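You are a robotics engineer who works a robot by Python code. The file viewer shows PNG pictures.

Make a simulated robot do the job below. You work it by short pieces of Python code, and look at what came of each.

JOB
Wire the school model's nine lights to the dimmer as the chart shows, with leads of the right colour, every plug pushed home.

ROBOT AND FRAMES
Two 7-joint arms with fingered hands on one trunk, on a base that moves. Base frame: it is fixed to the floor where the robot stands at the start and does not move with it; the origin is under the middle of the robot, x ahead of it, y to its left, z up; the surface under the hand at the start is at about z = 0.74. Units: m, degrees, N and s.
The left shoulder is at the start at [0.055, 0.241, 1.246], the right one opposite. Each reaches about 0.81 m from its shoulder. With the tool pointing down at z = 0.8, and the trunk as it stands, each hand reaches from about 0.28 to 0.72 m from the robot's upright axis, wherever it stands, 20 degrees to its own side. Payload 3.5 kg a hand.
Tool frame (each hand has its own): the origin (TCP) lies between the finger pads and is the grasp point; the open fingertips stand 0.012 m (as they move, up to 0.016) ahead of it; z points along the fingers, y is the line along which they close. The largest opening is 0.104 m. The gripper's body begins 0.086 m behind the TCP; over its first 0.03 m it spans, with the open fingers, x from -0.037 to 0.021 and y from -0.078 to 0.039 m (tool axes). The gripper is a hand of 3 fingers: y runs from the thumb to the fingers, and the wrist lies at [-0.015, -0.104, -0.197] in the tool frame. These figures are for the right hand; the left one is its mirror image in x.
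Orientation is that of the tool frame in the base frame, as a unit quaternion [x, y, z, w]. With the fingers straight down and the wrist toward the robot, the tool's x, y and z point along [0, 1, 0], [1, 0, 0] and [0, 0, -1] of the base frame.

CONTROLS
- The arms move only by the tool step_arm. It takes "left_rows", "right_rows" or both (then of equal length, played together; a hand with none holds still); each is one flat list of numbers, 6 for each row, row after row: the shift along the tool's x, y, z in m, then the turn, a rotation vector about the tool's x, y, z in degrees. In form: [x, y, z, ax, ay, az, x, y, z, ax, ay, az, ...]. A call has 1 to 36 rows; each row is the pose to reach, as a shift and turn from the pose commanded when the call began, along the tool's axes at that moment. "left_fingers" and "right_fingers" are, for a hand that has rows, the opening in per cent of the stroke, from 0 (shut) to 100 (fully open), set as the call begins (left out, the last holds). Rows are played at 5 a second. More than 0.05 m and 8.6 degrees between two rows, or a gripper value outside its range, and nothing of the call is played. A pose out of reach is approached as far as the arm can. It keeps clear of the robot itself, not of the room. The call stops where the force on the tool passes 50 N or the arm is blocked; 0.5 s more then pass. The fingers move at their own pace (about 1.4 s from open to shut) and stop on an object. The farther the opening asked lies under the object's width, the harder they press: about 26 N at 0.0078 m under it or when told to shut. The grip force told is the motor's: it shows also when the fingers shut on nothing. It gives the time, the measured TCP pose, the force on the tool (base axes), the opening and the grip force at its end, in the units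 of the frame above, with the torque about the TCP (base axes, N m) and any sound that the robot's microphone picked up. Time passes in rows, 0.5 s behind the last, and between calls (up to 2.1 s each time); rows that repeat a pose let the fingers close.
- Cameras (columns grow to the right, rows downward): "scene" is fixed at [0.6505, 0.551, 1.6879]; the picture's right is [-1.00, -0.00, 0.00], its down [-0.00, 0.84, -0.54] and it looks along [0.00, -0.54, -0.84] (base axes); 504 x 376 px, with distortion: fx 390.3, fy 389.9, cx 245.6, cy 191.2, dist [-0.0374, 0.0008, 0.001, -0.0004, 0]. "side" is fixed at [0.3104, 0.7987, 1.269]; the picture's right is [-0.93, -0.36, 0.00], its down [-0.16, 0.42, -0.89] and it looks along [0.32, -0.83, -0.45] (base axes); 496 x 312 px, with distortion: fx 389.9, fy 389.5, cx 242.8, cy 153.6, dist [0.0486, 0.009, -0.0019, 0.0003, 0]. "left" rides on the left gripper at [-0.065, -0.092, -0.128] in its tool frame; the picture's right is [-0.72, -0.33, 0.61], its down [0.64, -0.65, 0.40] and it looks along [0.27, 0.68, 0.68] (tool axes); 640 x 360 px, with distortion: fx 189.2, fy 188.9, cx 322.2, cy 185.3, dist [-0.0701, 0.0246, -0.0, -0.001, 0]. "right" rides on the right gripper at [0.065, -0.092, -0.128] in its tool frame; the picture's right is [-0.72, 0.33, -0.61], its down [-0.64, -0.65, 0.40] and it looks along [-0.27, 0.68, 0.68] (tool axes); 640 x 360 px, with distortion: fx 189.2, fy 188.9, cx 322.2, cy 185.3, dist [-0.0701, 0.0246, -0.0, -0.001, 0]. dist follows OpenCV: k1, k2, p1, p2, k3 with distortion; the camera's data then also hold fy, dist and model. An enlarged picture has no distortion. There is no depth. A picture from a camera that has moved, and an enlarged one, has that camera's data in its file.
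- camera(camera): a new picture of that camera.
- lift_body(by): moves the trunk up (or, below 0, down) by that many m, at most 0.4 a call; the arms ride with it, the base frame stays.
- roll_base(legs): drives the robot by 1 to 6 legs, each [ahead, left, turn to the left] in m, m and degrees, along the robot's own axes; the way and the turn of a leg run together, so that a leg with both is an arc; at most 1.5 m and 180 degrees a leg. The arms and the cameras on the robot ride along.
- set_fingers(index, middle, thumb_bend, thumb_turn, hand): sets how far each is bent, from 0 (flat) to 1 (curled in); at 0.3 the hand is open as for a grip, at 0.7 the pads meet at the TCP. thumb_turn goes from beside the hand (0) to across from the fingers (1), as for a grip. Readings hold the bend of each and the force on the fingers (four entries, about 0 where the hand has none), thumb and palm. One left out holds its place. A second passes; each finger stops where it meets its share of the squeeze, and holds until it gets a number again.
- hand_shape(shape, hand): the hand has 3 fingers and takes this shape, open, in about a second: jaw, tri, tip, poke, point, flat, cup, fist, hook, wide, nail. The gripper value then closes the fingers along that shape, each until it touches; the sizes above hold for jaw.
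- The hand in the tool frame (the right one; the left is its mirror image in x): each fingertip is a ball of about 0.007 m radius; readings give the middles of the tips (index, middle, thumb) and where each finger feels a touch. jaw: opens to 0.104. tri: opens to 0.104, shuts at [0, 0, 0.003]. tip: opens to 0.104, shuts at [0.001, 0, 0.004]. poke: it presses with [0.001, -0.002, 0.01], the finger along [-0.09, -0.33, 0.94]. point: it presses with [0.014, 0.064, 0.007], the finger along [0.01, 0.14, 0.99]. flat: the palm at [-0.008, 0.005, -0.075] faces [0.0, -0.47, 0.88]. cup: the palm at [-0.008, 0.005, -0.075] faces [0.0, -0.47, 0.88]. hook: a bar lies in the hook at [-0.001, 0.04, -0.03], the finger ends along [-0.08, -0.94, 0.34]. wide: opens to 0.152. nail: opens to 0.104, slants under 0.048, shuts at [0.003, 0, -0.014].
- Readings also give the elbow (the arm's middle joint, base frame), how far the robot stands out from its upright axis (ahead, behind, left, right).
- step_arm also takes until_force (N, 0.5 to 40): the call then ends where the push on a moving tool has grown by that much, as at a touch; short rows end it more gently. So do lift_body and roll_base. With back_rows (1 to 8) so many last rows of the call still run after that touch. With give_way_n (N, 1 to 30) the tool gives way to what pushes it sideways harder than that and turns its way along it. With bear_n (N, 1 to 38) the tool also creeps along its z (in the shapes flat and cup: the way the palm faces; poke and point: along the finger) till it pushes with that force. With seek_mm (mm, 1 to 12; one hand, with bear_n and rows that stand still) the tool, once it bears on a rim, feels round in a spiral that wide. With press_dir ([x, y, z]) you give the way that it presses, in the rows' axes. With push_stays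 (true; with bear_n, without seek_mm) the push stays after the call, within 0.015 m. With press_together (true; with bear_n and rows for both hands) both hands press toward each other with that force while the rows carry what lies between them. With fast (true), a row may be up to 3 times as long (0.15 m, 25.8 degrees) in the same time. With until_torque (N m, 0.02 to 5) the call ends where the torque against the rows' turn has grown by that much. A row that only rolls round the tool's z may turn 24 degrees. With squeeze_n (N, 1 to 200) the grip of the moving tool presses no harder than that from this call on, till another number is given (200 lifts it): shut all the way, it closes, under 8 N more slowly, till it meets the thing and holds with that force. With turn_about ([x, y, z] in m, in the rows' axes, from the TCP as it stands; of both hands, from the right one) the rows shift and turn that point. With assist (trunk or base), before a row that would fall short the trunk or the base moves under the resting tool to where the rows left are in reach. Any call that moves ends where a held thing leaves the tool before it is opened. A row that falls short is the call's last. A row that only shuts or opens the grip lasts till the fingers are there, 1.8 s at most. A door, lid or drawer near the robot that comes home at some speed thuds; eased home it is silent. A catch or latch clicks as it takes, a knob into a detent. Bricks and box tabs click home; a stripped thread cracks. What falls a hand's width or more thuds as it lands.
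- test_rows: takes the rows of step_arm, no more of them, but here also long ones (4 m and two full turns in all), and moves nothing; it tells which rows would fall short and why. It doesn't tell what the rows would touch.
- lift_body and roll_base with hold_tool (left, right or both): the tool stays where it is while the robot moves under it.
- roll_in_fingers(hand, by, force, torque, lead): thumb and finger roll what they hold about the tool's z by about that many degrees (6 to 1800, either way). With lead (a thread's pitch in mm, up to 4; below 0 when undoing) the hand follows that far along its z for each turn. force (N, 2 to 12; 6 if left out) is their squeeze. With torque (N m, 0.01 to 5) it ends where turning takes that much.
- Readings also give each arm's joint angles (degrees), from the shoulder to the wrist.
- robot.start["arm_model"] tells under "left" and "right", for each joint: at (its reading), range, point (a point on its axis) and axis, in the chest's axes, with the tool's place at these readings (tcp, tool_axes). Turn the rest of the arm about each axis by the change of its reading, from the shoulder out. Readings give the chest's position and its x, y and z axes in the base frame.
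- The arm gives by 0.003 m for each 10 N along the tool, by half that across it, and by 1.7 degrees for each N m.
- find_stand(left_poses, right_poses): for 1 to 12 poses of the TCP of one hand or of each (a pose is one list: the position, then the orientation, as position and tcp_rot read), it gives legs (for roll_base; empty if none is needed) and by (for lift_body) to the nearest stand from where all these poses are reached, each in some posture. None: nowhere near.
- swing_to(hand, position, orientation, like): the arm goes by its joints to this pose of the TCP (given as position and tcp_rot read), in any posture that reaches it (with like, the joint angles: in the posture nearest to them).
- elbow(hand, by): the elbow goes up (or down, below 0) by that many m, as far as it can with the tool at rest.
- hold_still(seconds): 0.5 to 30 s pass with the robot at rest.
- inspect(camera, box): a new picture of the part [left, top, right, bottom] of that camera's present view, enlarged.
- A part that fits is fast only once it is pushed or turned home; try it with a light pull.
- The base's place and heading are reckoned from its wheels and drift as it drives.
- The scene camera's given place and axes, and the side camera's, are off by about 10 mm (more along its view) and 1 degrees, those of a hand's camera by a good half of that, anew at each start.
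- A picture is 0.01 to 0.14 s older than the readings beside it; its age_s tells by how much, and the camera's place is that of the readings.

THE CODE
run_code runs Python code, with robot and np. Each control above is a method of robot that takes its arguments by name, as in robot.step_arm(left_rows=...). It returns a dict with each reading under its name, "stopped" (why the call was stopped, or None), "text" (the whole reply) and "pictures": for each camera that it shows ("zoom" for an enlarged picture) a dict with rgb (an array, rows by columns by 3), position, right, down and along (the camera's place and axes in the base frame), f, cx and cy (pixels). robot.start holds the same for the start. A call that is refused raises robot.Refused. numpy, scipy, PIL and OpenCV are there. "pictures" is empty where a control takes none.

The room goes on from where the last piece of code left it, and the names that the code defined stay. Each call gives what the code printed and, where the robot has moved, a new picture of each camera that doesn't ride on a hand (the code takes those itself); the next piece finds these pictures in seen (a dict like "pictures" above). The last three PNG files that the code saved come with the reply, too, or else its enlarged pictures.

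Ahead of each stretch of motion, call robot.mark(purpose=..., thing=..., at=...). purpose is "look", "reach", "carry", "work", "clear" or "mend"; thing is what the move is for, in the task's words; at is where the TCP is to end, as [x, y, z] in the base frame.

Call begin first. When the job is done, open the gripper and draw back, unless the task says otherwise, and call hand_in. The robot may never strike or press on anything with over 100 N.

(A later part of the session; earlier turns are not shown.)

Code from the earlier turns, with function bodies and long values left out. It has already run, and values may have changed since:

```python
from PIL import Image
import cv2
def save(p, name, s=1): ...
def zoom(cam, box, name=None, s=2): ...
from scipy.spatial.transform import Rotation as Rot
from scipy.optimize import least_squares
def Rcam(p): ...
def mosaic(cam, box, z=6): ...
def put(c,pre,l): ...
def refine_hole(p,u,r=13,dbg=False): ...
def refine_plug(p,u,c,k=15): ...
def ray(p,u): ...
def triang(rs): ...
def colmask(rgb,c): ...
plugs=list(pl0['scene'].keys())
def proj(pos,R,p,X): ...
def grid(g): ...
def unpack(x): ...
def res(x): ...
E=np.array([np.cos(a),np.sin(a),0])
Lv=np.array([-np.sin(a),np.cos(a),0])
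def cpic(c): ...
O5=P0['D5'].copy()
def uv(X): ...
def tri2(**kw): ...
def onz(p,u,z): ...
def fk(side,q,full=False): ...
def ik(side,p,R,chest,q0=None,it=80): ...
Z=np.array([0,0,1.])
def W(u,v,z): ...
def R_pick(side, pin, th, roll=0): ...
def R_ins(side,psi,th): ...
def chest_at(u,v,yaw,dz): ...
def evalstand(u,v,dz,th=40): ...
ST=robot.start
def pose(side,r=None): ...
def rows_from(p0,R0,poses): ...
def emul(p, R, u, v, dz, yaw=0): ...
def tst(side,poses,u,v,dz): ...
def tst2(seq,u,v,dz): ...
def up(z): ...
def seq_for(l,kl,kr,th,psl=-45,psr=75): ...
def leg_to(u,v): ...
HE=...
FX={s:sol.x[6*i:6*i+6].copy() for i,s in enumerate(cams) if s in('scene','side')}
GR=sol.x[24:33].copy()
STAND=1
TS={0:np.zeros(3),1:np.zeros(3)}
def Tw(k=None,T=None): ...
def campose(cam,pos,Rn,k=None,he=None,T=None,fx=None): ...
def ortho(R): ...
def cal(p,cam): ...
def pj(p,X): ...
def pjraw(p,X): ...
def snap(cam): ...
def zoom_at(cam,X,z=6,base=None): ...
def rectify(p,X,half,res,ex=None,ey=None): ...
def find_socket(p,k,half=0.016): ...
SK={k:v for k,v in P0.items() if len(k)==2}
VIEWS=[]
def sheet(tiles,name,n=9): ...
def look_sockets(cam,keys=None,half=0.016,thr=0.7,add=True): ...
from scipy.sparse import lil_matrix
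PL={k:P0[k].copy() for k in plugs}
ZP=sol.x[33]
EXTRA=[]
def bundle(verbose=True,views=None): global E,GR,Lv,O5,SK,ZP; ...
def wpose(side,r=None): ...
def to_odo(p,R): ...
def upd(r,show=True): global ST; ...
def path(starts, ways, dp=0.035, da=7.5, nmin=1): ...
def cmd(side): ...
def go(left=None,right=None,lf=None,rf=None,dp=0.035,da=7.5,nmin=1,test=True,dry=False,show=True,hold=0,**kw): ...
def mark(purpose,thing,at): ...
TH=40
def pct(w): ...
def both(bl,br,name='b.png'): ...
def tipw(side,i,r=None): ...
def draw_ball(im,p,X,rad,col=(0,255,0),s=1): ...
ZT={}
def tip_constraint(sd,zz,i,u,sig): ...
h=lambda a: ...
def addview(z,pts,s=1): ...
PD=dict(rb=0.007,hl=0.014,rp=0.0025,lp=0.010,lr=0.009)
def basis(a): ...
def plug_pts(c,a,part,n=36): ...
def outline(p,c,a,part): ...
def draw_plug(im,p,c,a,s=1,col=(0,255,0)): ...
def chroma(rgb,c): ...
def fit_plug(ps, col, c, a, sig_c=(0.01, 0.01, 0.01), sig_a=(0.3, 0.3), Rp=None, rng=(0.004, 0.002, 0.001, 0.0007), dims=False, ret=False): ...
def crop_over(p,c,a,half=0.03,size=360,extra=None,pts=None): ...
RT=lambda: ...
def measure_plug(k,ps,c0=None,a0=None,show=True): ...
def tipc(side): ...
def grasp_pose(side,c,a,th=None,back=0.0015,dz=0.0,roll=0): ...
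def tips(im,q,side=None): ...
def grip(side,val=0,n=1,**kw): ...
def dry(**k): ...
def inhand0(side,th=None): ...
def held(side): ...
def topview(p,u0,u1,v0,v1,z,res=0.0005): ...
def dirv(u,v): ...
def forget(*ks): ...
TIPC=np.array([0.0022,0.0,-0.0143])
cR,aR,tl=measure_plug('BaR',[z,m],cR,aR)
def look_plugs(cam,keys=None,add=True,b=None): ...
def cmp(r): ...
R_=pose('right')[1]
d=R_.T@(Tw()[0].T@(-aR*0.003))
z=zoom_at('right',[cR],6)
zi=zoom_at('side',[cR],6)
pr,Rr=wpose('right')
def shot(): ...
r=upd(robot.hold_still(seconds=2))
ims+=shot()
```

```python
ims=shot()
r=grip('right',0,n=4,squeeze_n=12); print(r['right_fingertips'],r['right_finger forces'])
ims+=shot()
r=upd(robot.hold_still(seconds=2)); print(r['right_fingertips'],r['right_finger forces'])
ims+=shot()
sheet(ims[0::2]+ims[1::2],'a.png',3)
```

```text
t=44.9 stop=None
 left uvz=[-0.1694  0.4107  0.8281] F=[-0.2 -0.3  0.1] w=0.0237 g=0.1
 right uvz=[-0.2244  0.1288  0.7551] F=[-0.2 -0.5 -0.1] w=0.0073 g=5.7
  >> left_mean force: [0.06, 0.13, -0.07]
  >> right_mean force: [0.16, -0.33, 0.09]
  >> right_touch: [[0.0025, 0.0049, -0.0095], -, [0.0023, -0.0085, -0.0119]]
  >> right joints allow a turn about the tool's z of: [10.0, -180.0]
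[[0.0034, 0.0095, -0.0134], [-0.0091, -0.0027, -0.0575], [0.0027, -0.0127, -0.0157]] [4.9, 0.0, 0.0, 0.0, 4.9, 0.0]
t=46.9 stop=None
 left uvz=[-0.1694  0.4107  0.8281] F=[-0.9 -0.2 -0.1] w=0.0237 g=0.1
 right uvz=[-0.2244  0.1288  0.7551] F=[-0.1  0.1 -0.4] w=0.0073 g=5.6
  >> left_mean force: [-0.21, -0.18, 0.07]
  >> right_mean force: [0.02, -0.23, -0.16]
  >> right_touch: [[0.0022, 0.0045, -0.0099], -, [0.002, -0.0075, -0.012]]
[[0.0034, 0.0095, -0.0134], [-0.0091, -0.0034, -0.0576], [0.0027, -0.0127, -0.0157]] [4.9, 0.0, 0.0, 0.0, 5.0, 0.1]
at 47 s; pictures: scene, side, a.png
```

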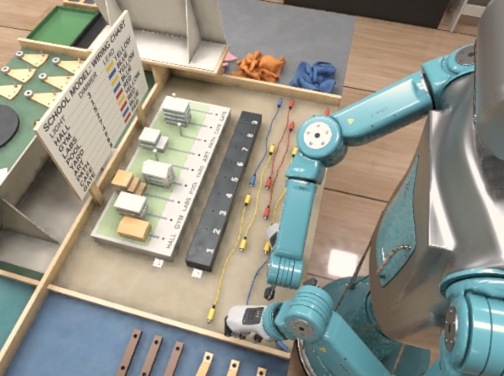

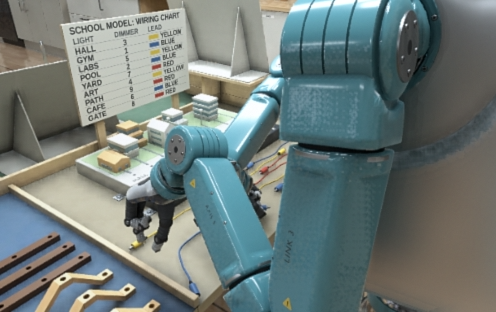

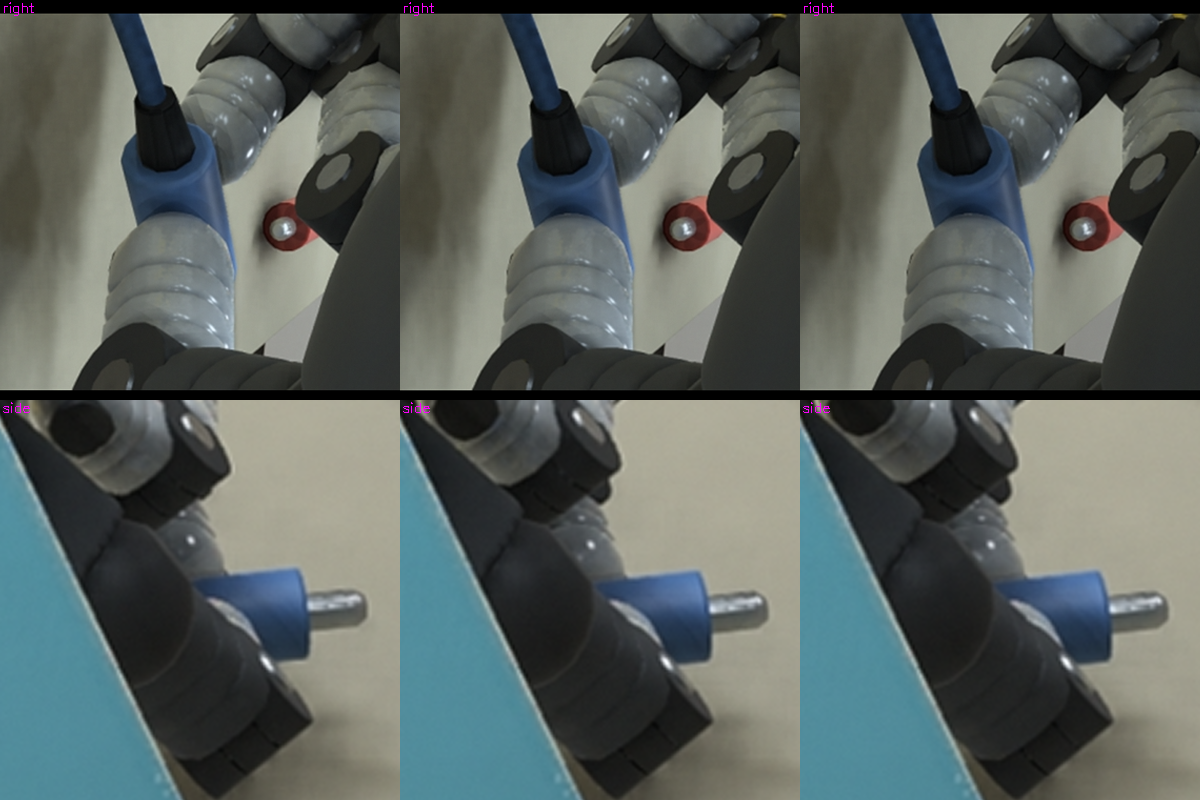

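```python
Rm=ortho(np.array([[-0.7194,0.326,-0.6133],[-0.6407,-0.6525,0.4047],[-0.2684,0.6836,0.6787]]).T)
Sx=np.diag([-1,1,1.])
MN={'right':(np.array([0.065,-0.092,-0.128]),Rm),'left':(np.array([-0.065,-0.092,-0.128]),Sx@Rm@Sx)}
print(MN['left'][1].T.ravel())
def tipc2(sd,zz,X,u,sig):
    Xc=MN[sd][1].T@(np.array(X)-MN[sd][0]); m=np.array([(u[0]-zz['cx'])/zz['f'],(u[1]-zz['cy'])/zz['f']]); o=12 if sd=='left' else 18
    def f(x):
        v=Rot.from_rotvec(x[o+3:o+6]).as_matrix().T@(Xc-x[o:o+3]); return (v[:2]-m*v[2])/sig
    return f
hh=lambda a:(np.array(a)+0.5)/2-0.5
EXTRA[:]=[tipc2('left',ZT['left'],[-0.0005,0.0179,0.0036],hh((556,126)),0.0006),tipc2('left',ZT['left'],[0.0,-0.0198,0.0027],hh((712,484)),0.001),
          tipc2('right',ZT['right'],[0.0007,0.0191,0.0036],hh((774,142)),0.0006),tipc2('right',ZT['right'],[0.0002,-0.0199,0.0027],hh((616,520)),0.001),
          lambda x:[(x[33]-0.7461)/0.0006]]
import inspect as _i
NUIS=[0.0009,0.0017]
def bundle(verbose=True,views=None):
    global GR,SK,ZP,E,Lv,O5
    Vs=[v for v in (views or VIEWS) if v['obs']]; stands=sorted(set(v['stand'] for v in Vs if v['cam'] in HE)-{0})
    x0=np.r_[FX['scene'],FX['side'],HE['left'],HE['right'],GR,ZP,np.concatenate([PL[k][:2] for k in plugs]),np.concatenate([TS[k] for k in stands]),np.zeros(6*len(Vs))]
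    oS=34+36; oV=oS+3*len(stands); ci=dict(scene=0,side=6,left=12,right=18)
    def vres(x,j,P):
        V=Vs[j]; c=V['cam']; h=x[ci[c]:ci[c]+6]
        T=x[oS+3*stands.index(V['stand']):][:3] if V['stand'] in stands else np.zeros(3)
        pos,R=campose(c,V['npos'],V['nR'],V['stand'],he=h,T=T,fx=h); n=x[oV+6*j:oV+6*j+6]
        pos=pos+n[:3]; R=Rot.from_rotvec(n[3:]).as_matrix()@R
        ks=list(V['obs']); X=np.array([P[k] if k in P else np.r_[x[34+2*plugs.index(k):][:2],x[33]] for k in ks])
        v=(X-pos)@R; e=(v[:,:2]/v[:,2:]-np.array([V['obs'][k] for k in ks]))*V['f']
        s=np.array([0.6 if len(k)==2 else 1.5 for k in ks])[:,None]
        hand=c in HE
        return np.r_[(e/s).ravel(),n[:3]/(NUIS[0] if hand else 1e-5),n[3:]/(NUIS[1] if hand else 1e-5)]
    def pri(x):
        r=[]
        for c,o in ci.items():
            s=0.5 if c in HE else 1; r+=list(x[o:o+3]/(0.008*s))+list(x[o+3:o+6]/np.radians(0.8*s))
        r+=list(x[oS:oV]/0.05)+[x[30]/0.0002,x[31]/0.0002,(x[28]-x[32])/0.00002]
        for f in EXTRA: r+=list(f(x))
        return np.array(r)
    def F(x):
        P=grid(x[24:33]); return np.concatenate([vres(x,j,P) for j in range(len(Vs))]+[pri(x)])
    ns=[2*len(V['obs'])+6 for V in Vs]; S=lil_matrix((sum(ns)+len(pri(x0)),len(x0))); o=0
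    for j,(V,n) in enumerate(zip(Vs,ns)):
        S[o:o+n,ci[V['cam']]:ci[V['cam']]+6]=1; S[o:o+n,24:34]=1
        for i,k in enumerate(V['obs']):
            if len(k)==3: a=34+2*plugs.index(k); S[o+2*i:o+2*i+2,a:a+2]=1
        if V['stand'] in stands: a=oS+3*stands.index(V['stand']); S[o:o+n,a:a+3]=1
        S[o:o+n,oV+6*j:oV+6*j+6]=1; o+=n
    S[o:,:34]=1
    for i in range(oS,oV): S[o+24+i-oS,i]=1
    from scipy.optimize._numdiff import approx_derivative, group_columns
    grp=group_columns(S); x=x0.copy()
    for it in range(6):
        f=F(x); J=approx_derivative(F,x,method='2-point',abs_step=1e-7,sparsity=(S,grp)).toarray()
        w=np.ones(len(f)) if it==0 else 1/np.sqrt(np.sqrt(1+(f/2)**2)); Jw=J*w[:,None]; Hs=Jw.T@Jw+1e-3*np.eye(len(x))
        dx=-np.linalg.solve(Hs,Jw.T@(f*w)); x+=dx
        if it and np.abs(dx).max()<3e-5: break
    f=F(x); sd=np.sqrt(np.diag(np.linalg.inv(Hs)))
    FX['scene'],FX['side'],HE['left'],HE['right']=x[0:6].copy(),x[6:12].copy(),x[12:18].copy(),x[18:24].copy(); GR=x[24:33].copy(); ZP=x[33]
    SK=grid(GR); a=GR[3]; E=np.array([np.cos(a),np.sin(a),0]); Lv=np.array([-np.sin(a),np.cos(a),0]); O5=SK['D5'].copy()
    for j,k in enumerate(plugs): PL[k]=np.r_[x[34+2*j:36+2*j],ZP]
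    for i,k in enumerate(stands): TS[k]=x[oS+3*i:oS+3*i+3].copy()
    if verbose:
        print('rms %.2f'%np.sqrt(np.mean(f**2)),'grid',GR,'sdz %.1f'%(sd[26]*1e3),'ZP %.4f'%ZP,'T',np.round(TS[STAND]*1e3,1))
        print(' L',np.round(HE['left']*1e3,1),'sd',np.round(sd[12:18]*1e3,1),'\n R',np.round(HE['right']*1e3,1),'sd',np.round(sd[18:24]*1e3,1))
        print(' nuisance rms',np.round(np.sqrt((x[oV:].reshape(-1,6)[2:]**2).mean(0))*1e3,2))
    return x
_=bundle()
# estimate of each tool pose in the reckoned frame
EST={}
def blend(a,b,kp,kr): return a[0]+kp*(b[0]-a[0]), a[1]@Rot.from_rotvec(kr*Rot.from_matrix(a[1].T@b[1]).as_rotvec()).as_matrix()
def reset_est(side): EST[side]=[*pose(side),1.0]
def fuse(side,meas,var=1.0):
    p,R,v=EST[side]
    if np.linalg.norm(meas[0]-p)>0.0045 or np.degrees(Rot.from_matrix(R.T@meas[1]).magnitude())>1.0: EST[side]=[*meas,var]; return
    k=v/(v+var); EST[side]=[*blend((p,R),meas,k,max(k,0.3)),v*(1-k)]
for s in ('left','right'): reset_est(s)
def wpose(side,r=None):
    p,R=EST[side][:2]; Rw,t=Tw(); return Rw@p+t,Rw@R
def cmd(side): return EST[side][0],EST[side][1]
def cal(p,cam):
    q=dict(p); q['cam']=cam
    if 'npos' not in q:
        q['stand']=STAND; q['rpos'],q['rR']=np.array(p['position']),ortho(Rcam(p))
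        if cam in HE: pe,Re=cmd(cam); q['npos'],q['nR']=pe+Re@MN[cam][0],Re@MN[cam][1]
        else: q['npos'],q['nR']=q['rpos'],q['rR']
    q['position'],R=campose(cam,q['npos'],q['nR'],q['stand']); q['right'],q['down'],q['along']=R.T; return q
def readpose(b):
    sd=b['cam']; p,R=pose(sd); return blend((b['rpos'],b['rR']),(p+R@MN[sd][0],R@MN[sd][1]),0.5,0.5)
def locate(cam,keys=None,plugkeys=None,half=0.012,thr=0.8,add=True,quiet=False):
    b=snap(cam); H,Wd=b['rgb'].shape[:2]; zs=[]; tiles=[]; obs={}
    ks=sorted(list(keys or [k for k in SK if k not in USED]),key=lambda k:np.linalg.norm(SK[k]-b['position']))
    for k in ks:
        u=pjraw(b,SK[k])[0]
        if not(8<u[0]<Wd-8 and 8<u[1]<H-8): continue
        d=SK[k]-b['position']
        if -d[2]/np.linalg.norm(d)<0.12: continue
        z=None
        for q in zs:
            w=pj(q,[SK[k]+0.75*half*d for d in (E,-E,Lv,-Lv)])
            if (w>0).all() and (w[:,0]<q['rgb'].shape[1]).all() and (w[:,1]<q['rgb'].shape[0]).all(): z=q
        if z is None: z=zoom_at(cam,SK[k],6,b); zs.append(z)
        Y,sc,im=find_socket(z,k,half); tiles.append(cv2.resize(im,(121,121)))
        if sc>(thr if k[0]=='D' else thr+0.1):
            u=pj(z,Y)[0]; obs[k]=np.array([(u[0]-z['cx'])/z['f'],(u[1]-z['cy'])/z['f']])
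    for k in (plugkeys or []):
        u=pjraw(b,PL[k])[0]
        if not(20<u[0]<Wd-20 and 15<u[1]<H-15) or np.linalg.norm(PL[k]-b['position'])>0.4: continue
        z=zoom_at(cam,[PL[k]],6,b)
        try: c,a,info=fit_plug([z],k[0],PL[k],Lv*(1 if k[2]=='L' else -1),sig_c=(0.003,0.003,0.003),sig_a=(0.02,0.01),Rp=RT())
        except Exception: continue
        if info['n'][0]>=55 and info['rms']<0.8:
            u=pj(z,c)[0]; obs[k]=np.array([(u[0]-z['cx'])/z['f'],(u[1]-z['cy'])/z['f']])
    if not obs:
        print(cam,'locate: nothing seen'); return tiles
    if add:
        n=readpose(b); VIEWS.append(dict(cam=cam,npos=n[0],nR=n[1],stand=STAND,obs=obs,f=b['f']*6))
    X=np.array([SK[k] if k in SK else PL[k] for k in obs]); U=np.array(list(obs.values())); sg=np.array([0.6 if k in SK else 1.8 for k in obs])[:,None]
    def F(x):
        R=Rot.from_rotvec(x[3:]).as_matrix()@Rcam(b); v=(X-b['position']-x[:3])@R
        return np.r_[((v[:,:2]/v[:,2:]-U)*b['f']*6/sg).ravel(),x[:3]/0.0013,x[3:]/0.002]
    s=least_squares(F,np.zeros(6),x_scale=1e-3,loss='soft_l1',f_scale=2); x=s.x
    pc,Rc=b['position']+x[:3],Rot.from_rotvec(x[3:]).as_matrix()@Rcam(b)
    pc,Rc=to_odo(pc,Rc); Rn=Rc@Rot.from_rotvec(-HE[cam][3:]).as_matrix(); pn=pc-Rn@HE[cam][:3]
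    Re=Rn@MN[cam][1].T; pe=pn-Re@MN[cam][0]; d=Tw()[0]@(pe-EST[cam][0])@RT()
    EST[cam]=[pe,Re,0.1 if len(obs)>=3 else 0.4]
    if not quiet: print(cam,'located by',' '.join(obs),'| res %.2f'%np.sqrt(np.mean(s.fun[:-6]**2)),'tcp shift',np.round(d*1e3,1),'turn',np.round(np.degrees(x[3:]),2))
    return tiles
USED=set()
def upd(r,show=True,fresh=()):
    global ST
    ST=r
    for sd in ('left','right'):
        if sd in fresh: fuse(sd,pose(sd))
        elif np.linalg.norm(pose(sd)[0]-EST[sd][0])>0.0045: reset_est(sd)
    if show:
        s='t=%.1f'%r['t']
        for sd in ('left','right'):
            F=np.array(r.get(sd+'_mean force',r[sd+'_ft_force'])); p,R=wpose(sd); s+='\n %s pinch uvz=%s F=%s w=%.4f g=%.1f'%(sd,uv(p+R@tipc(sd)),np.round([F@E,F@Lv,F[2]],1),r[sd+'_width'],r[sd+'_gripper_force'])
        for l in r['text'].split('\n'):
            key=l.split(':')[0]
            if not (key in robot.start or 'joints allow' in key or 'mean force' in key): s+='\n  >> '+l
        print(s)
    return r
def go(left=None,right=None,lf=None,rf=None,dp=0.035,da=7.5,nmin=1,test=True,dry=False,show=True,hold=0,**kw):
    ways={s:[to_odo(*x) for x in w] for s,w in (('left',left),('right',right)) if w is not None}
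    starts={s:cmd(s) for s in ways}; D=path(starts,ways,dp,da,nmin)
    for s in D: D[s]+= [D[s][-1]]*hold
    args={s+'_rows':rows_from(*starts[s],D[s]) for s in D}
    n=len(next(iter(D.values())))
    assert n<=36,n
    if test or dry:
        t=robot.test_rows(**args)['text']; t=' | '.join(l for l in t.split('\n') if 'fingertips' not in l)
        if dry: print(n,'rows:',t); return
        if 'fall short' in t: raise RuntimeError(t)
    if lf is not None: args['left_fingers']=float(lf)
    if rf is not None: args['right_fingers']=float(rf)
    r=robot.step_arm(**args,**kw)
    for s in D:
        dist=np.linalg.norm(D[s][-1][0]-starts[s][0])+0.2*Rot.from_matrix(starts[s][1].T@D[s][-1][1]).magnitude()
        if r['stopped'] is None and 'bear_n' not in kw: EST[s]=[*D[s][-1],EST[s][2]+min(0.6,(dist/0.15)**2)]
        else:
            # on the line of the rows, as far as the reading says
            d=D[s][-1][0]-starts[s][0]; L=np.linalg.norm(d)
            if 1e-4<L<0.04 and dist<L+0.005:
                d/=L; EST[s]=[starts[s][0]+d*((pose(s,r)[0]-starts[s][0])@d),D[s][-1][1],EST[s][2]+0.05]
            else: EST[s]=[*pose(s,r),1.0]
    return upd(r,show,fresh=list(D))
TIPC=np.array([0.003,-0.001,-0.0145])
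def inhand0(side,th=None):
    th=TH if th is None else th; sg=-1 if side=='right' else 1
    a=np.array([sg*np.cos(np.radians(th)),0,np.sin(np.radians(th))]); return tipc(side)+a*0.0015+0.0025*np.array([-sg*a[2],0,abs(a[0])]),a
IH={'right':inhand0('right'),'left':inhand0('left')}
def at(side,c,R): return c-R@IH[side][0],R
pr,Rr=wpose('right')
Rh=at('right',W(-0.2,0.03,0.79),R_ins('right',80,TH))
right=[(pr+up(0.015),Rr),at('right',W(-0.205,0.09,0.79),R_pick('right',dirv(-0.3,-1),5)),Rh]
print(dry(right=right))
```

```text
[-0.7195 -0.3261  0.6132  0.6406 -0.6527  0.4045  0.2683  0.6838  0.6785]
rms 0.42 grid [ 0.7152 -0.0874  0.7789 -0.2501  0.056   0.0971 -0.0001 -0.0001  0.056 ] sdz 0.5 ZP 0.7462 T [ 4.6  3.  -1.9]
 L [ 0.4  5.5 -4.4  2.4 -4.2 -4.1] sd [0.6 0.6 0.9 1.8 1.7 1.6] 
 R [-4.6 -2.5 -5.2  1.6 -5.7 -1.4] sd [0.5 0.5 0.7 1.6 1.2 1.3]
 nuisance rms [0.69 0.47 0.38 0.95 0.37 0.43]
14 rows: every row is in reach
at 47 s; pictures: scene, side
```

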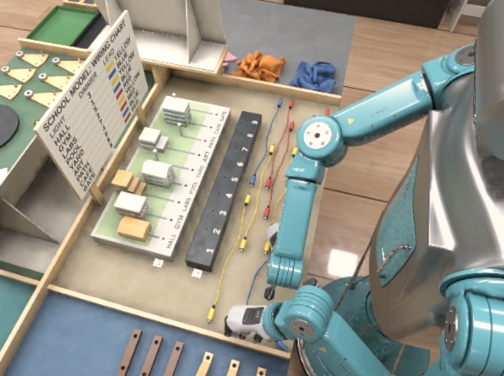

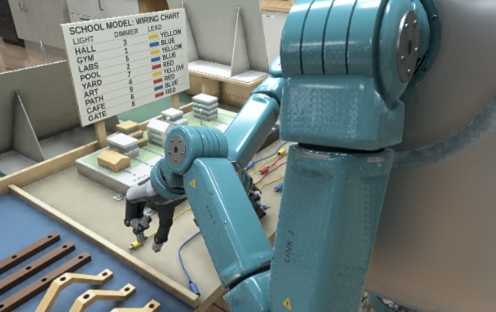

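```python
mark('carry','blue lead for GYM',Rh[0])
r=go(right=right); print(r['right_fingertips'],r['right_finger forces'],r['right_joint angles'])
t=locate('right'); 
c,a=held('right')
ps=[zoom_at(cm,[c],6) for cm in ('right','scene','side')]
sheet([crop_over(q,c,a,size=450,half=0.035) for q in ps],'a.png',3)
both(snap('left'),snap('right'))
```

```text
t=50.2
 left pinch uvz=[-0.1705  0.4048  0.8418] F=[-0.  -0.6  0.3] w=0.0237 g=0.0
 right pinch uvz=[-0.1997  0.0272  0.7917] F=[-0.2 -0.7 -0.2] w=0.0061 g=5.5
  >> right_touch: [[0.0043, 0.0045, -0.0117], -, [0.0027, -0.0077, -0.0116]]
[[0.004, 0.0089, -0.0133], [-0.0086, -0.0017, -0.0592], [0.0027, -0.0127, -0.0157]] [5.7, 0.0, 0.0, 0.0, 5.5, 0.0] [47.6, 62.5, -105.4, 120.2, -48.9, -37.5, 167.6]
right located by D5 D6 D4 D7 D3 D8 D9 D1 M5 M4 M6 M3 M7 M2 M8 M1 M9 | res 0.38 tcp shift [ 0.9 -0.4 -1. ] turn [0.03 0.2  0.08]
at 51 s; pictures: scene, side, a.png, b.png
```

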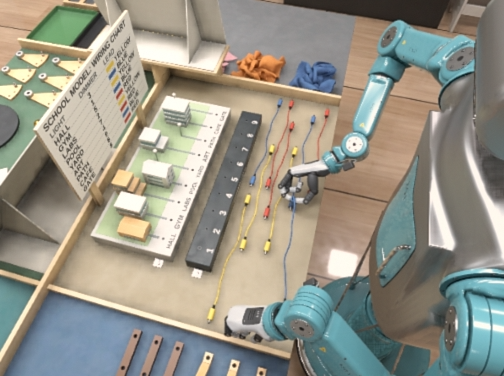

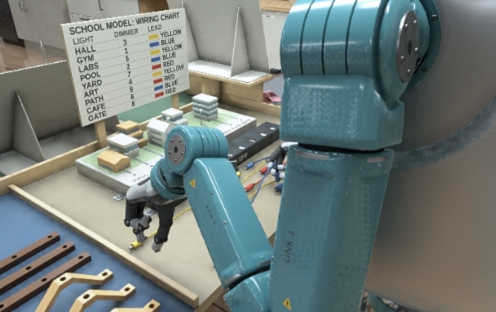

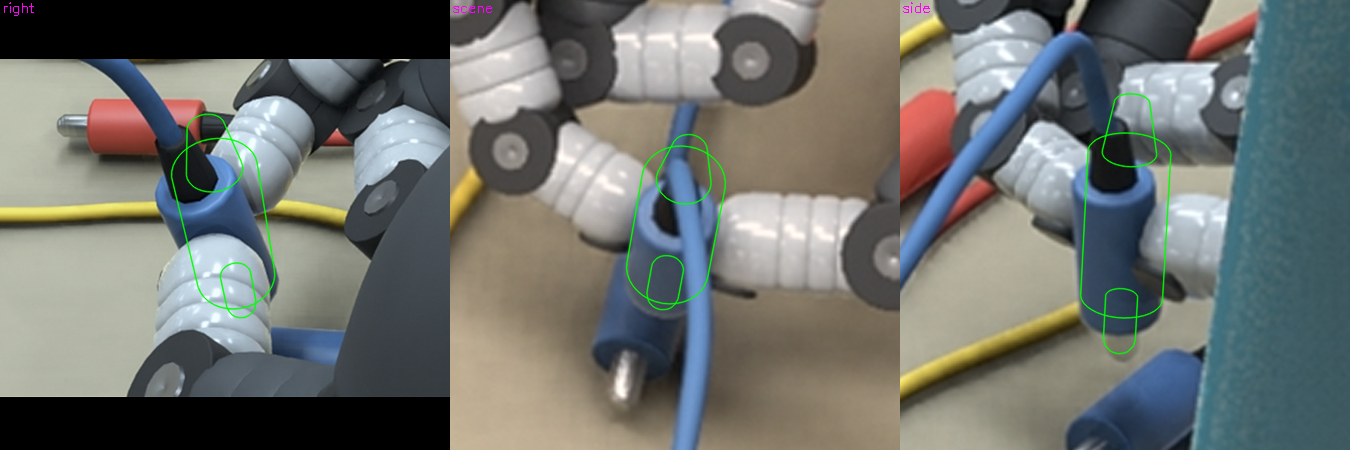

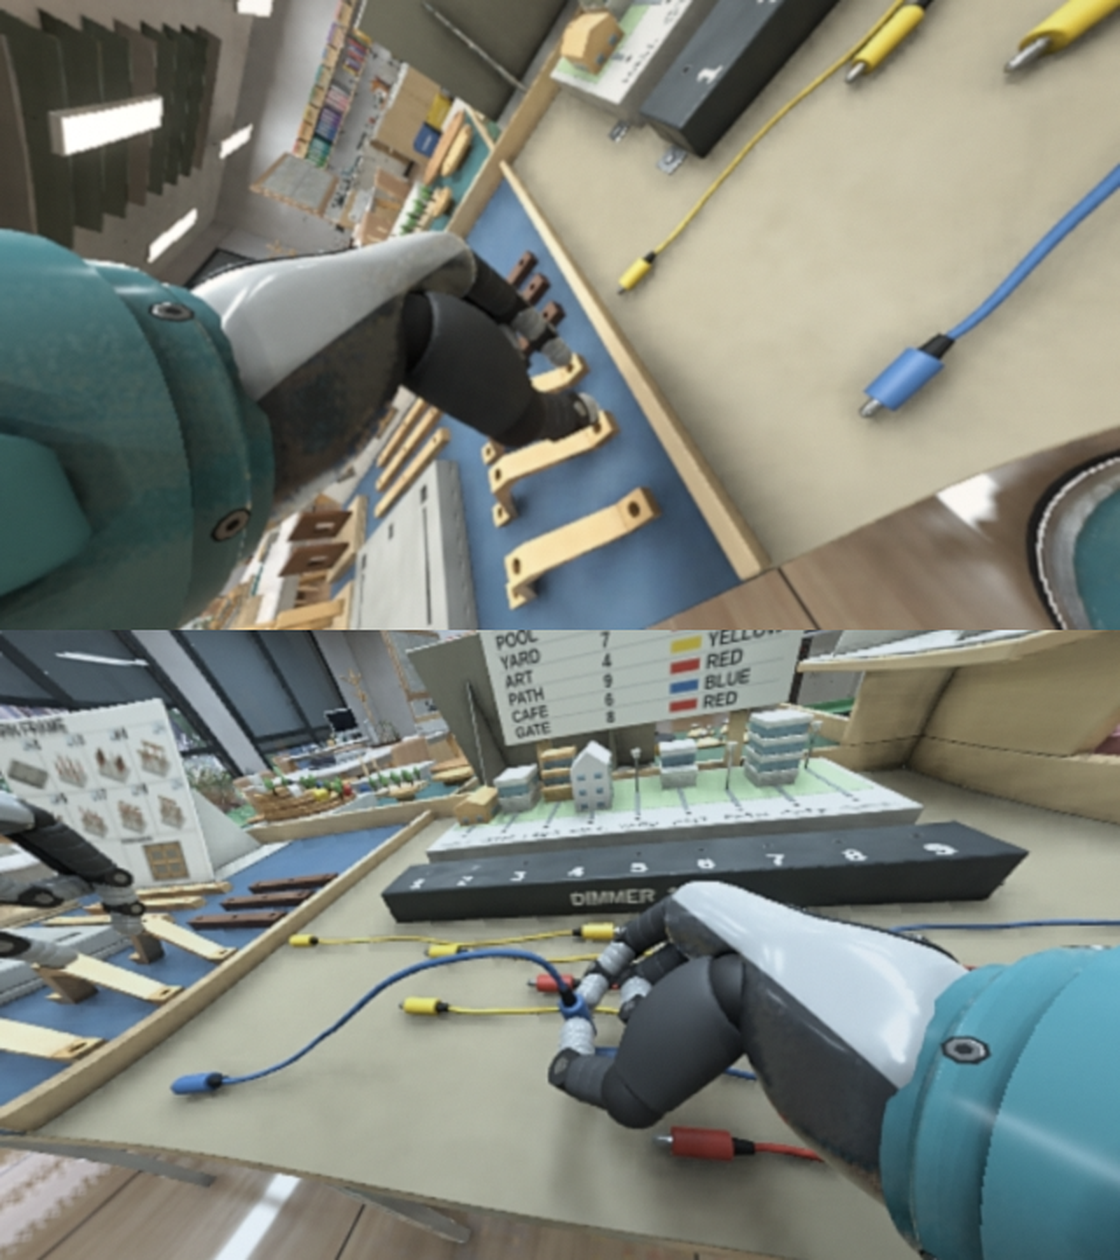

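```python
def ih_angles(side,a=None):
    a=IH[side][1] if a is None else a; sg=-1 if side=='right' else 1
    return np.degrees(np.arctan2(a[2],sg*a[0])),np.degrees(np.arcsin(a[1]))
def fit_held(side,col,ps,starts=((0,0),(15,0),(-12,0)),sig_c=(0.003,0.001,0.002),upd_=True,size=400):
    p,R=wpose(side); c0,a0=held(side); pin=p+R@tipc(side); best=None; sg=-1 if side=='right' else 1
    for dth,ds in starts:
        Q=Rot.from_rotvec(R[:,1]*np.radians(-sg*dth)).as_matrix(); a=Q@a0; c=pin+Q@(c0-pin)+a*ds
        Rp=np.array([a,R[:,1],np.cross(a,R[:,1])]).T
        try: c,a,info=fit_plug(ps,col,c,a,sig_c=sig_c,sig_a=(0.3,0.3),Rp=Rp,rng=(0.003,0.002,0.001,0.0006))
        except Exception as e: print(e); continue
        sc=sum(info['n'])*(1.3-info['rms'])
        if best is None or sc>best[0]: best=(sc,c,a,info)
    sc,c,a,info=best; ct,at_=R.T@(c-p),R.T@a
    print(side,'in hand c',np.round(ct*1e3,1),'theta,yaw',np.round(ih_angles(side,at_),1),'pinch from front %.1f'%(1e3*(PD['hl']+(c-pin)@a)),info['n'],'%.2f'%info['rms'],info['sd'],'| tilt u,v',np.round(np.degrees(np.arcsin([a@E,a@Lv])),1))
    if upd_: IH[side]=(ct,at_)
    return [crop_over(q,c,a,size=size,half=0.032) for q in ps]
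tl=fit_held('right','B',[ps[0],ps[2]]); tl.append(crop_over(ps[1],*held('right'),size=400,half=0.032))
bl=snap('left'); bs=zoom_at('right',[W(-0.2,0.33,ZP)],3)
zl=zoom_at('left',[W(-0.21,0.32,ZP)],3,bl)
Image.fromarray(topview(zl,-0.27,-0.15,0.24,0.40,ZP,0.0003)).save('b.png'); sheet(tl,'a.png',3)
```

```text
right in hand c [ 2.6 -1.  -8.7] theta,yaw [30.3  0.8] pinch from front 16.2 [38, 71] 0.82 [0.18 0.11 0.09 0.73 0.52] | tilt u,v [-1.1 -9.6]
at 51 s; pictures: b.png, a.png
```

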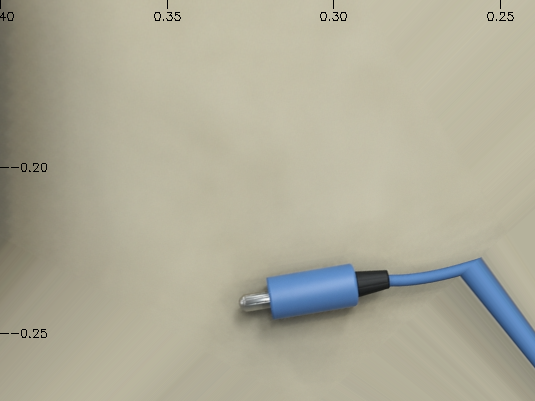

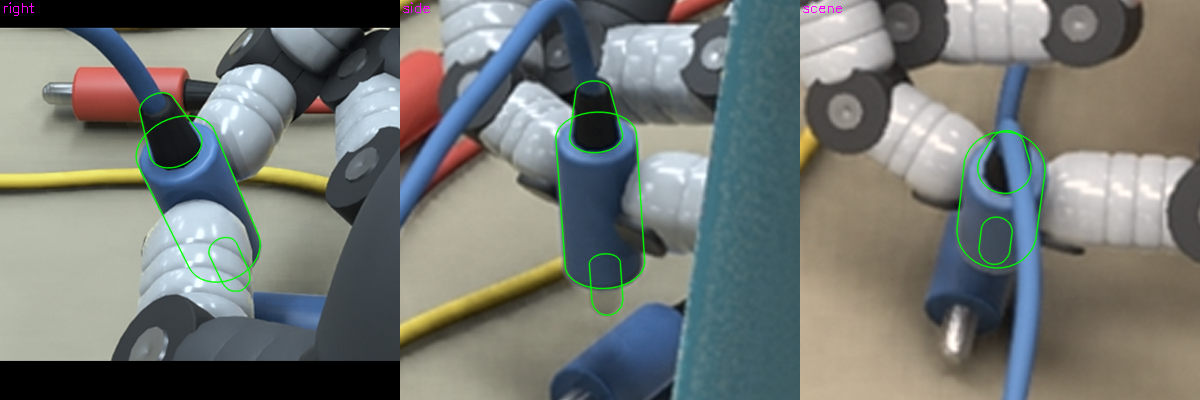

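```python
PL['BaL']=W(-0.2375,0.306,ZP)
cL,aL,tl=measure_plug('BaL',[zoom_at('left',[PL['BaL']],6),zoom_at('right',[PL['BaL']],6)],None,dirv(-0.18,0.98)); cL[2]=ZP
TH=44
g=grasp_pose('left',cL,aL,back=0.002)
print(dry(left=[(g[0]+up(0.03),g[1]),g]))
mark('reach','blue lead for GYM',g[0])
r=upd(robot.hand_shape(shape='nail',hand='left'),False)
r=go(left=[(g[0]+up(0.03),g[1])],lf=pct(0.023),da=6,hold=1); print(r['left_fingertips'],r['left_joint angles'])
t=locate('left',plugkeys=['YaL'])
ps=[zoom_at(cm,[cL],6) for cm in ('left','right','scene','side')]
c2,a2,tl=measure_plug('BaL',ps[:2],cL,aL)
sheet([crop_over(q,c2,a2,size=400,half=0.045,extra=lambda im,q:tips(im,q,'left')) for q in ps],'a.png',4)
```

```text
BaL uvz [-0.2372  0.3066  0.7449] d [ 0.2603  0.5908 -1.2796] yaw -1.1 [135, 95] 0.72 [0.03 0.05 0.08 0.19 0.38]
6 rows: every row is in reach
t=54.8
 left pinch uvz=[-0.2365  0.3049  0.7775] F=[ 0.5  0.1 -0.3] w=0.0242 g=0.1
 right pinch uvz=[-0.1988  0.0268  0.7907] F=[ 0.8 -0.3  0.5] w=0.0059 g=5.0
  >> right_touch: [[0.0038, 0.004, -0.0126], -, [0.0025, -0.0077, -0.0119]]
[[-0.0025, 0.0185, -0.0138], [0.0091, -0.0042, -0.0473], [-0.0017, -0.0206, -0.0154]] [0.5, -1.3, -50.3, 105.0, -62.8, -105.4, 28.6]
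left locate: nothing seen
BaL uvz [-0.2391  0.3009  0.7478] d [-1.5858 -5.1421  1.5773] yaw -2.4 [28, 109] 1.02 [0.09 0.37 0.17 0.29 0.37]
at 55 s; pictures: scene, side, a.png
```

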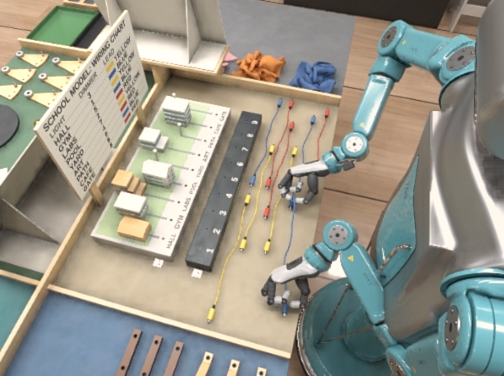

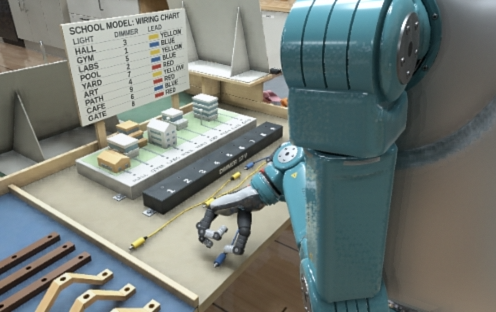

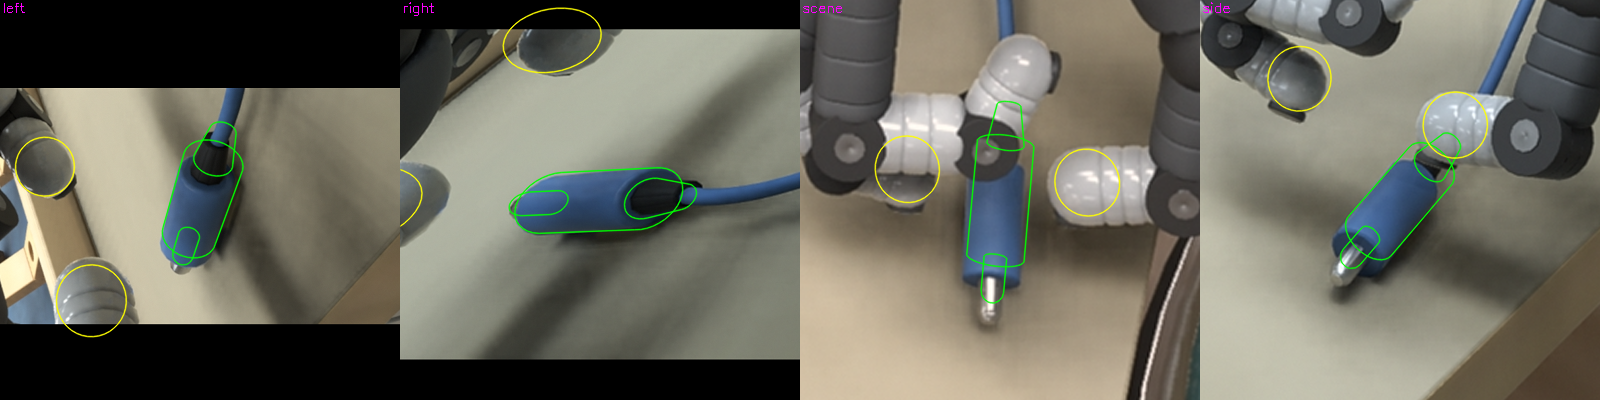

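```python
c2,a2,info=fit_plug(ps,'B',cL,aL,sig_c=(0.003,0.003,0.002),sig_a=(0.1,0.1),Rp=RT(),rng=(0.002,0.0015,0.001,0.0007))
print(uv(c2),a2@RT(),info['n'],info['rms'],info['sd'])
sheet([crop_over(q,c2,a2,size=400,half=0.035,extra=lambda im,q:tips(im,q,'left')) for q in ps],'a.png',4)
```

```text
[-0.2386  0.3055  0.7459] [-0.1718  0.9837  0.0524] [20, 85, 77, 92] 0.8420226672966341 [0.05 0.11 0.09 0.32 0.62]
at 55 s; pictures: a.png
```

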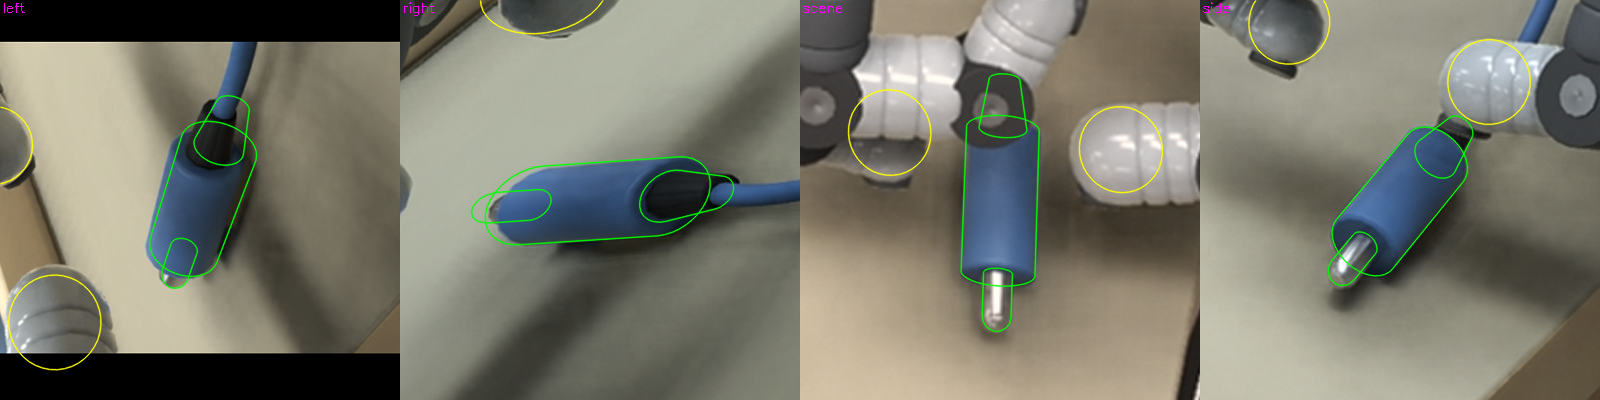

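```python
a2=a2*[1,1,0]; a2/=np.linalg.norm(a2)
def descend_close(side,c,a,thing,th=None,back=0.002,roll=0,close=True):
    g=grasp_pose(side,np.r_[c[:2],ZP],a,th=th,back=back,roll=roll)
    mark('reach',thing,g[0])
    r=go(**{side:[(g[0]+up(0.012),g[1]),(g[0]+up(0.004),g[1]),(g[0]-up(0.0025),g[1])]},dp=0.005,until_force=2.0,test=False,show=False)
    p,R=wpose(side); print(side,'touch:',r['stopped'] is not None,'pinch above plug axis %.1f'%(1e3*((p+R@tipc(side))[2]-ZP)),r.get(side+'_touch'),r[side+'_finger forces'])
    if close:
        r=grip(side,0,n=6,squeeze_n=7); print(r[side+'_fingertips'],r[side+'_finger forces'])
    return r
r=descend_close('left',c2,a2,'blue lead for GYM')
IH['left']=inhand0('left')
c,a=held('left'); ps=[zoom_at(cm,[c],6) for cm in ('left','scene','side')]
sheet([crop_over(q,c,a,size=400,half=0.035) for q in ps],'a.png',3)
```

```text
left touch: True pinch above plug axis 1.7 [[-0.0058, 0.0151, -0.006], None, [-0.0077, -0.0147, -0.0081]] [1.8, 0.1, 0.1, 0.0, 0.5, 0.1]
t=58.7
 left pinch uvz=[-0.2384  0.3032  0.7479] F=[0.4 0.1 3.2] w=0.0087 g=7.1
 right pinch uvz=[-0.1988  0.0268  0.7907] F=[-0.  -0.1  0.1] w=0.0056 g=5.8
  >> left_touch: [[-0.0035, 0.005, -0.0105], -, [-0.0034, -0.0086, -0.0118]]
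  >> right_touch: [[0.0032, 0.004, -0.0121], -, [0.0008, -0.0067, -0.0105]]
[[-0.0041, 0.0107, -0.0139], [0.0092, -0.0038, -0.0536], [-0.003, -0.0116, -0.0149]] [7.8, 0.0, 0.0, 0.0, 5.4, 0.1]
at 59 s; pictures: scene, side, a.png
```

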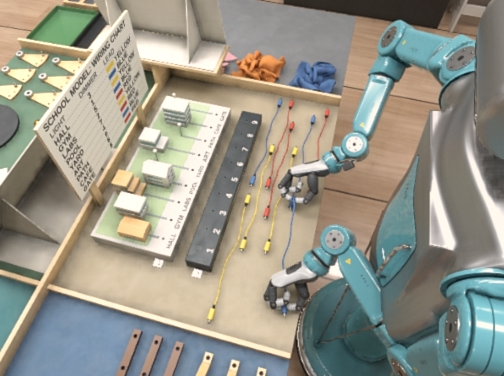

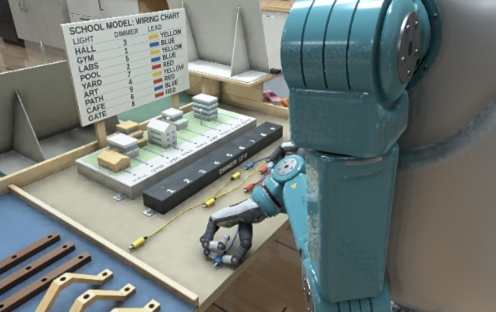

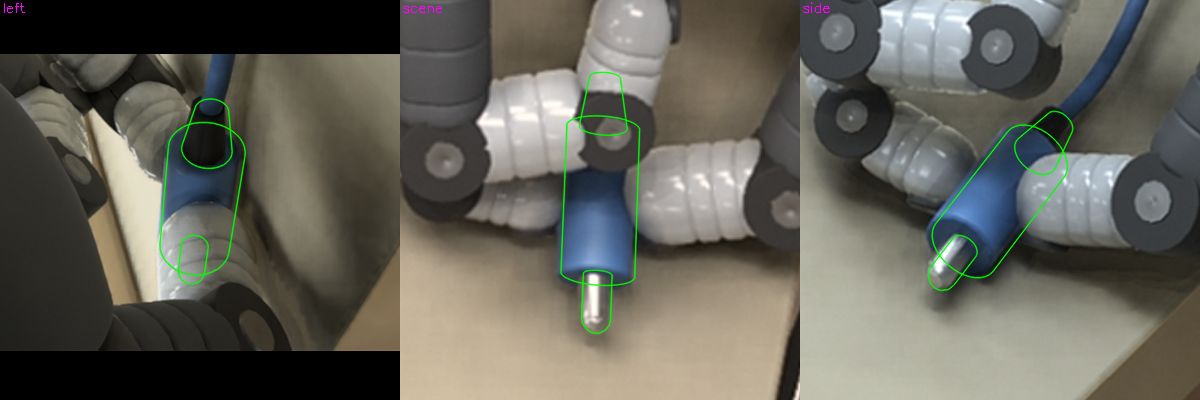

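```python
def R_for(side,psi):
    # tool orientation that stands the held plug upright, fingers heading psi
    th,_=ih_angles(side); R=R_ins(side,psi,th); a=R@IH[side][1]
    v=np.cross(a,-Z); return Rot.from_rotvec(v/np.linalg.norm(v)*np.arcsin(np.linalg.norm(v))).as_matrix()@R if np.linalg.norm(v)>1e-9 else R
def hover(side,k,psi,h):
    return at(side,SK[k]+up(PD['hl']+PD['lp']+h),R_for(side,psi))
pl,Rl=wpose('left'); pr,Rr=wpose('right')
left=[(pl+up(0.015),Rl),at('left',W(-0.19,0.28,0.80),R_pick('left',Lv,0)),at('left',W(-0.09,0.26,0.83),R_ins('left',-65,38)),at('left',SK['D1']+up(0.035),R_ins('left',-50,36))]
right=[(pr+Lv*0.005+up(0.005),Rr),at('right',W(-0.15,0.07,0.82),R_ins('right',78,37)),at('right',W(-0.02,0.12,0.845),R_ins('right',75,33)),hover('right','M2',72,0.012)]
print(dry(left=left,right=right))
mark('carry','blue lead for GYM',right[-1][0])
r=go(left=left,right=right,lf=0,squeeze_n=12); print(r['left_joint angles'],r['right_joint angles'])
t=locate('right')+locate('left')
tl=[]
for sd in ('right','left'):
    c,a=held(sd); ps=[zoom_at(cm,[c+a*0.008],6) for cm in ('right','left','scene','side')]
    tl+=[crop_over(q,c,a,size=400,half=0.04) for q in ps]
sheet(tl,'a.png',4); both(snap('left'),snap('right'))
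```

```text
18 rows: every row is in reach
t=59.8
 left pinch uvz=[-0.2367  0.3004  0.7775] F=[0.2 0.  0.7] w=0.0002 g=3.8
 right pinch uvz=[-0.1946  0.0405  0.8035] F=[ 0.   0.2 -0.1] w=0.0056 g=5.3
  >> right_touch: [[0.0037, 0.0044, -0.0113], -, [0.0011, -0.0071, -0.0091]]
  >> stopped in row 4 (left hand): the held thing left the tool; the commanded pose is now the measured one
[-2.5, 0.9, -47.6, 112.8, -56.3, -100.4, 29.6] [46.1, 61.6, -101.8, 122.4, -43.9, -38.6, 162.4]
right located by D5 D4 D6 D3 D7 D2 D8 D1 D9 M5 M4 M6 M3 M7 M2 M8 M9 | res 0.27 tcp shift [ 1.1 -0.7  0.2] turn [0.15 0.15 0.02]
left located by D1 | res 0.06 tcp shift [ 0.1 -0.9 -0.7] turn [-0.    0.03 -0.04]
at 60 s; pictures: scene, side, a.png, b.png
```

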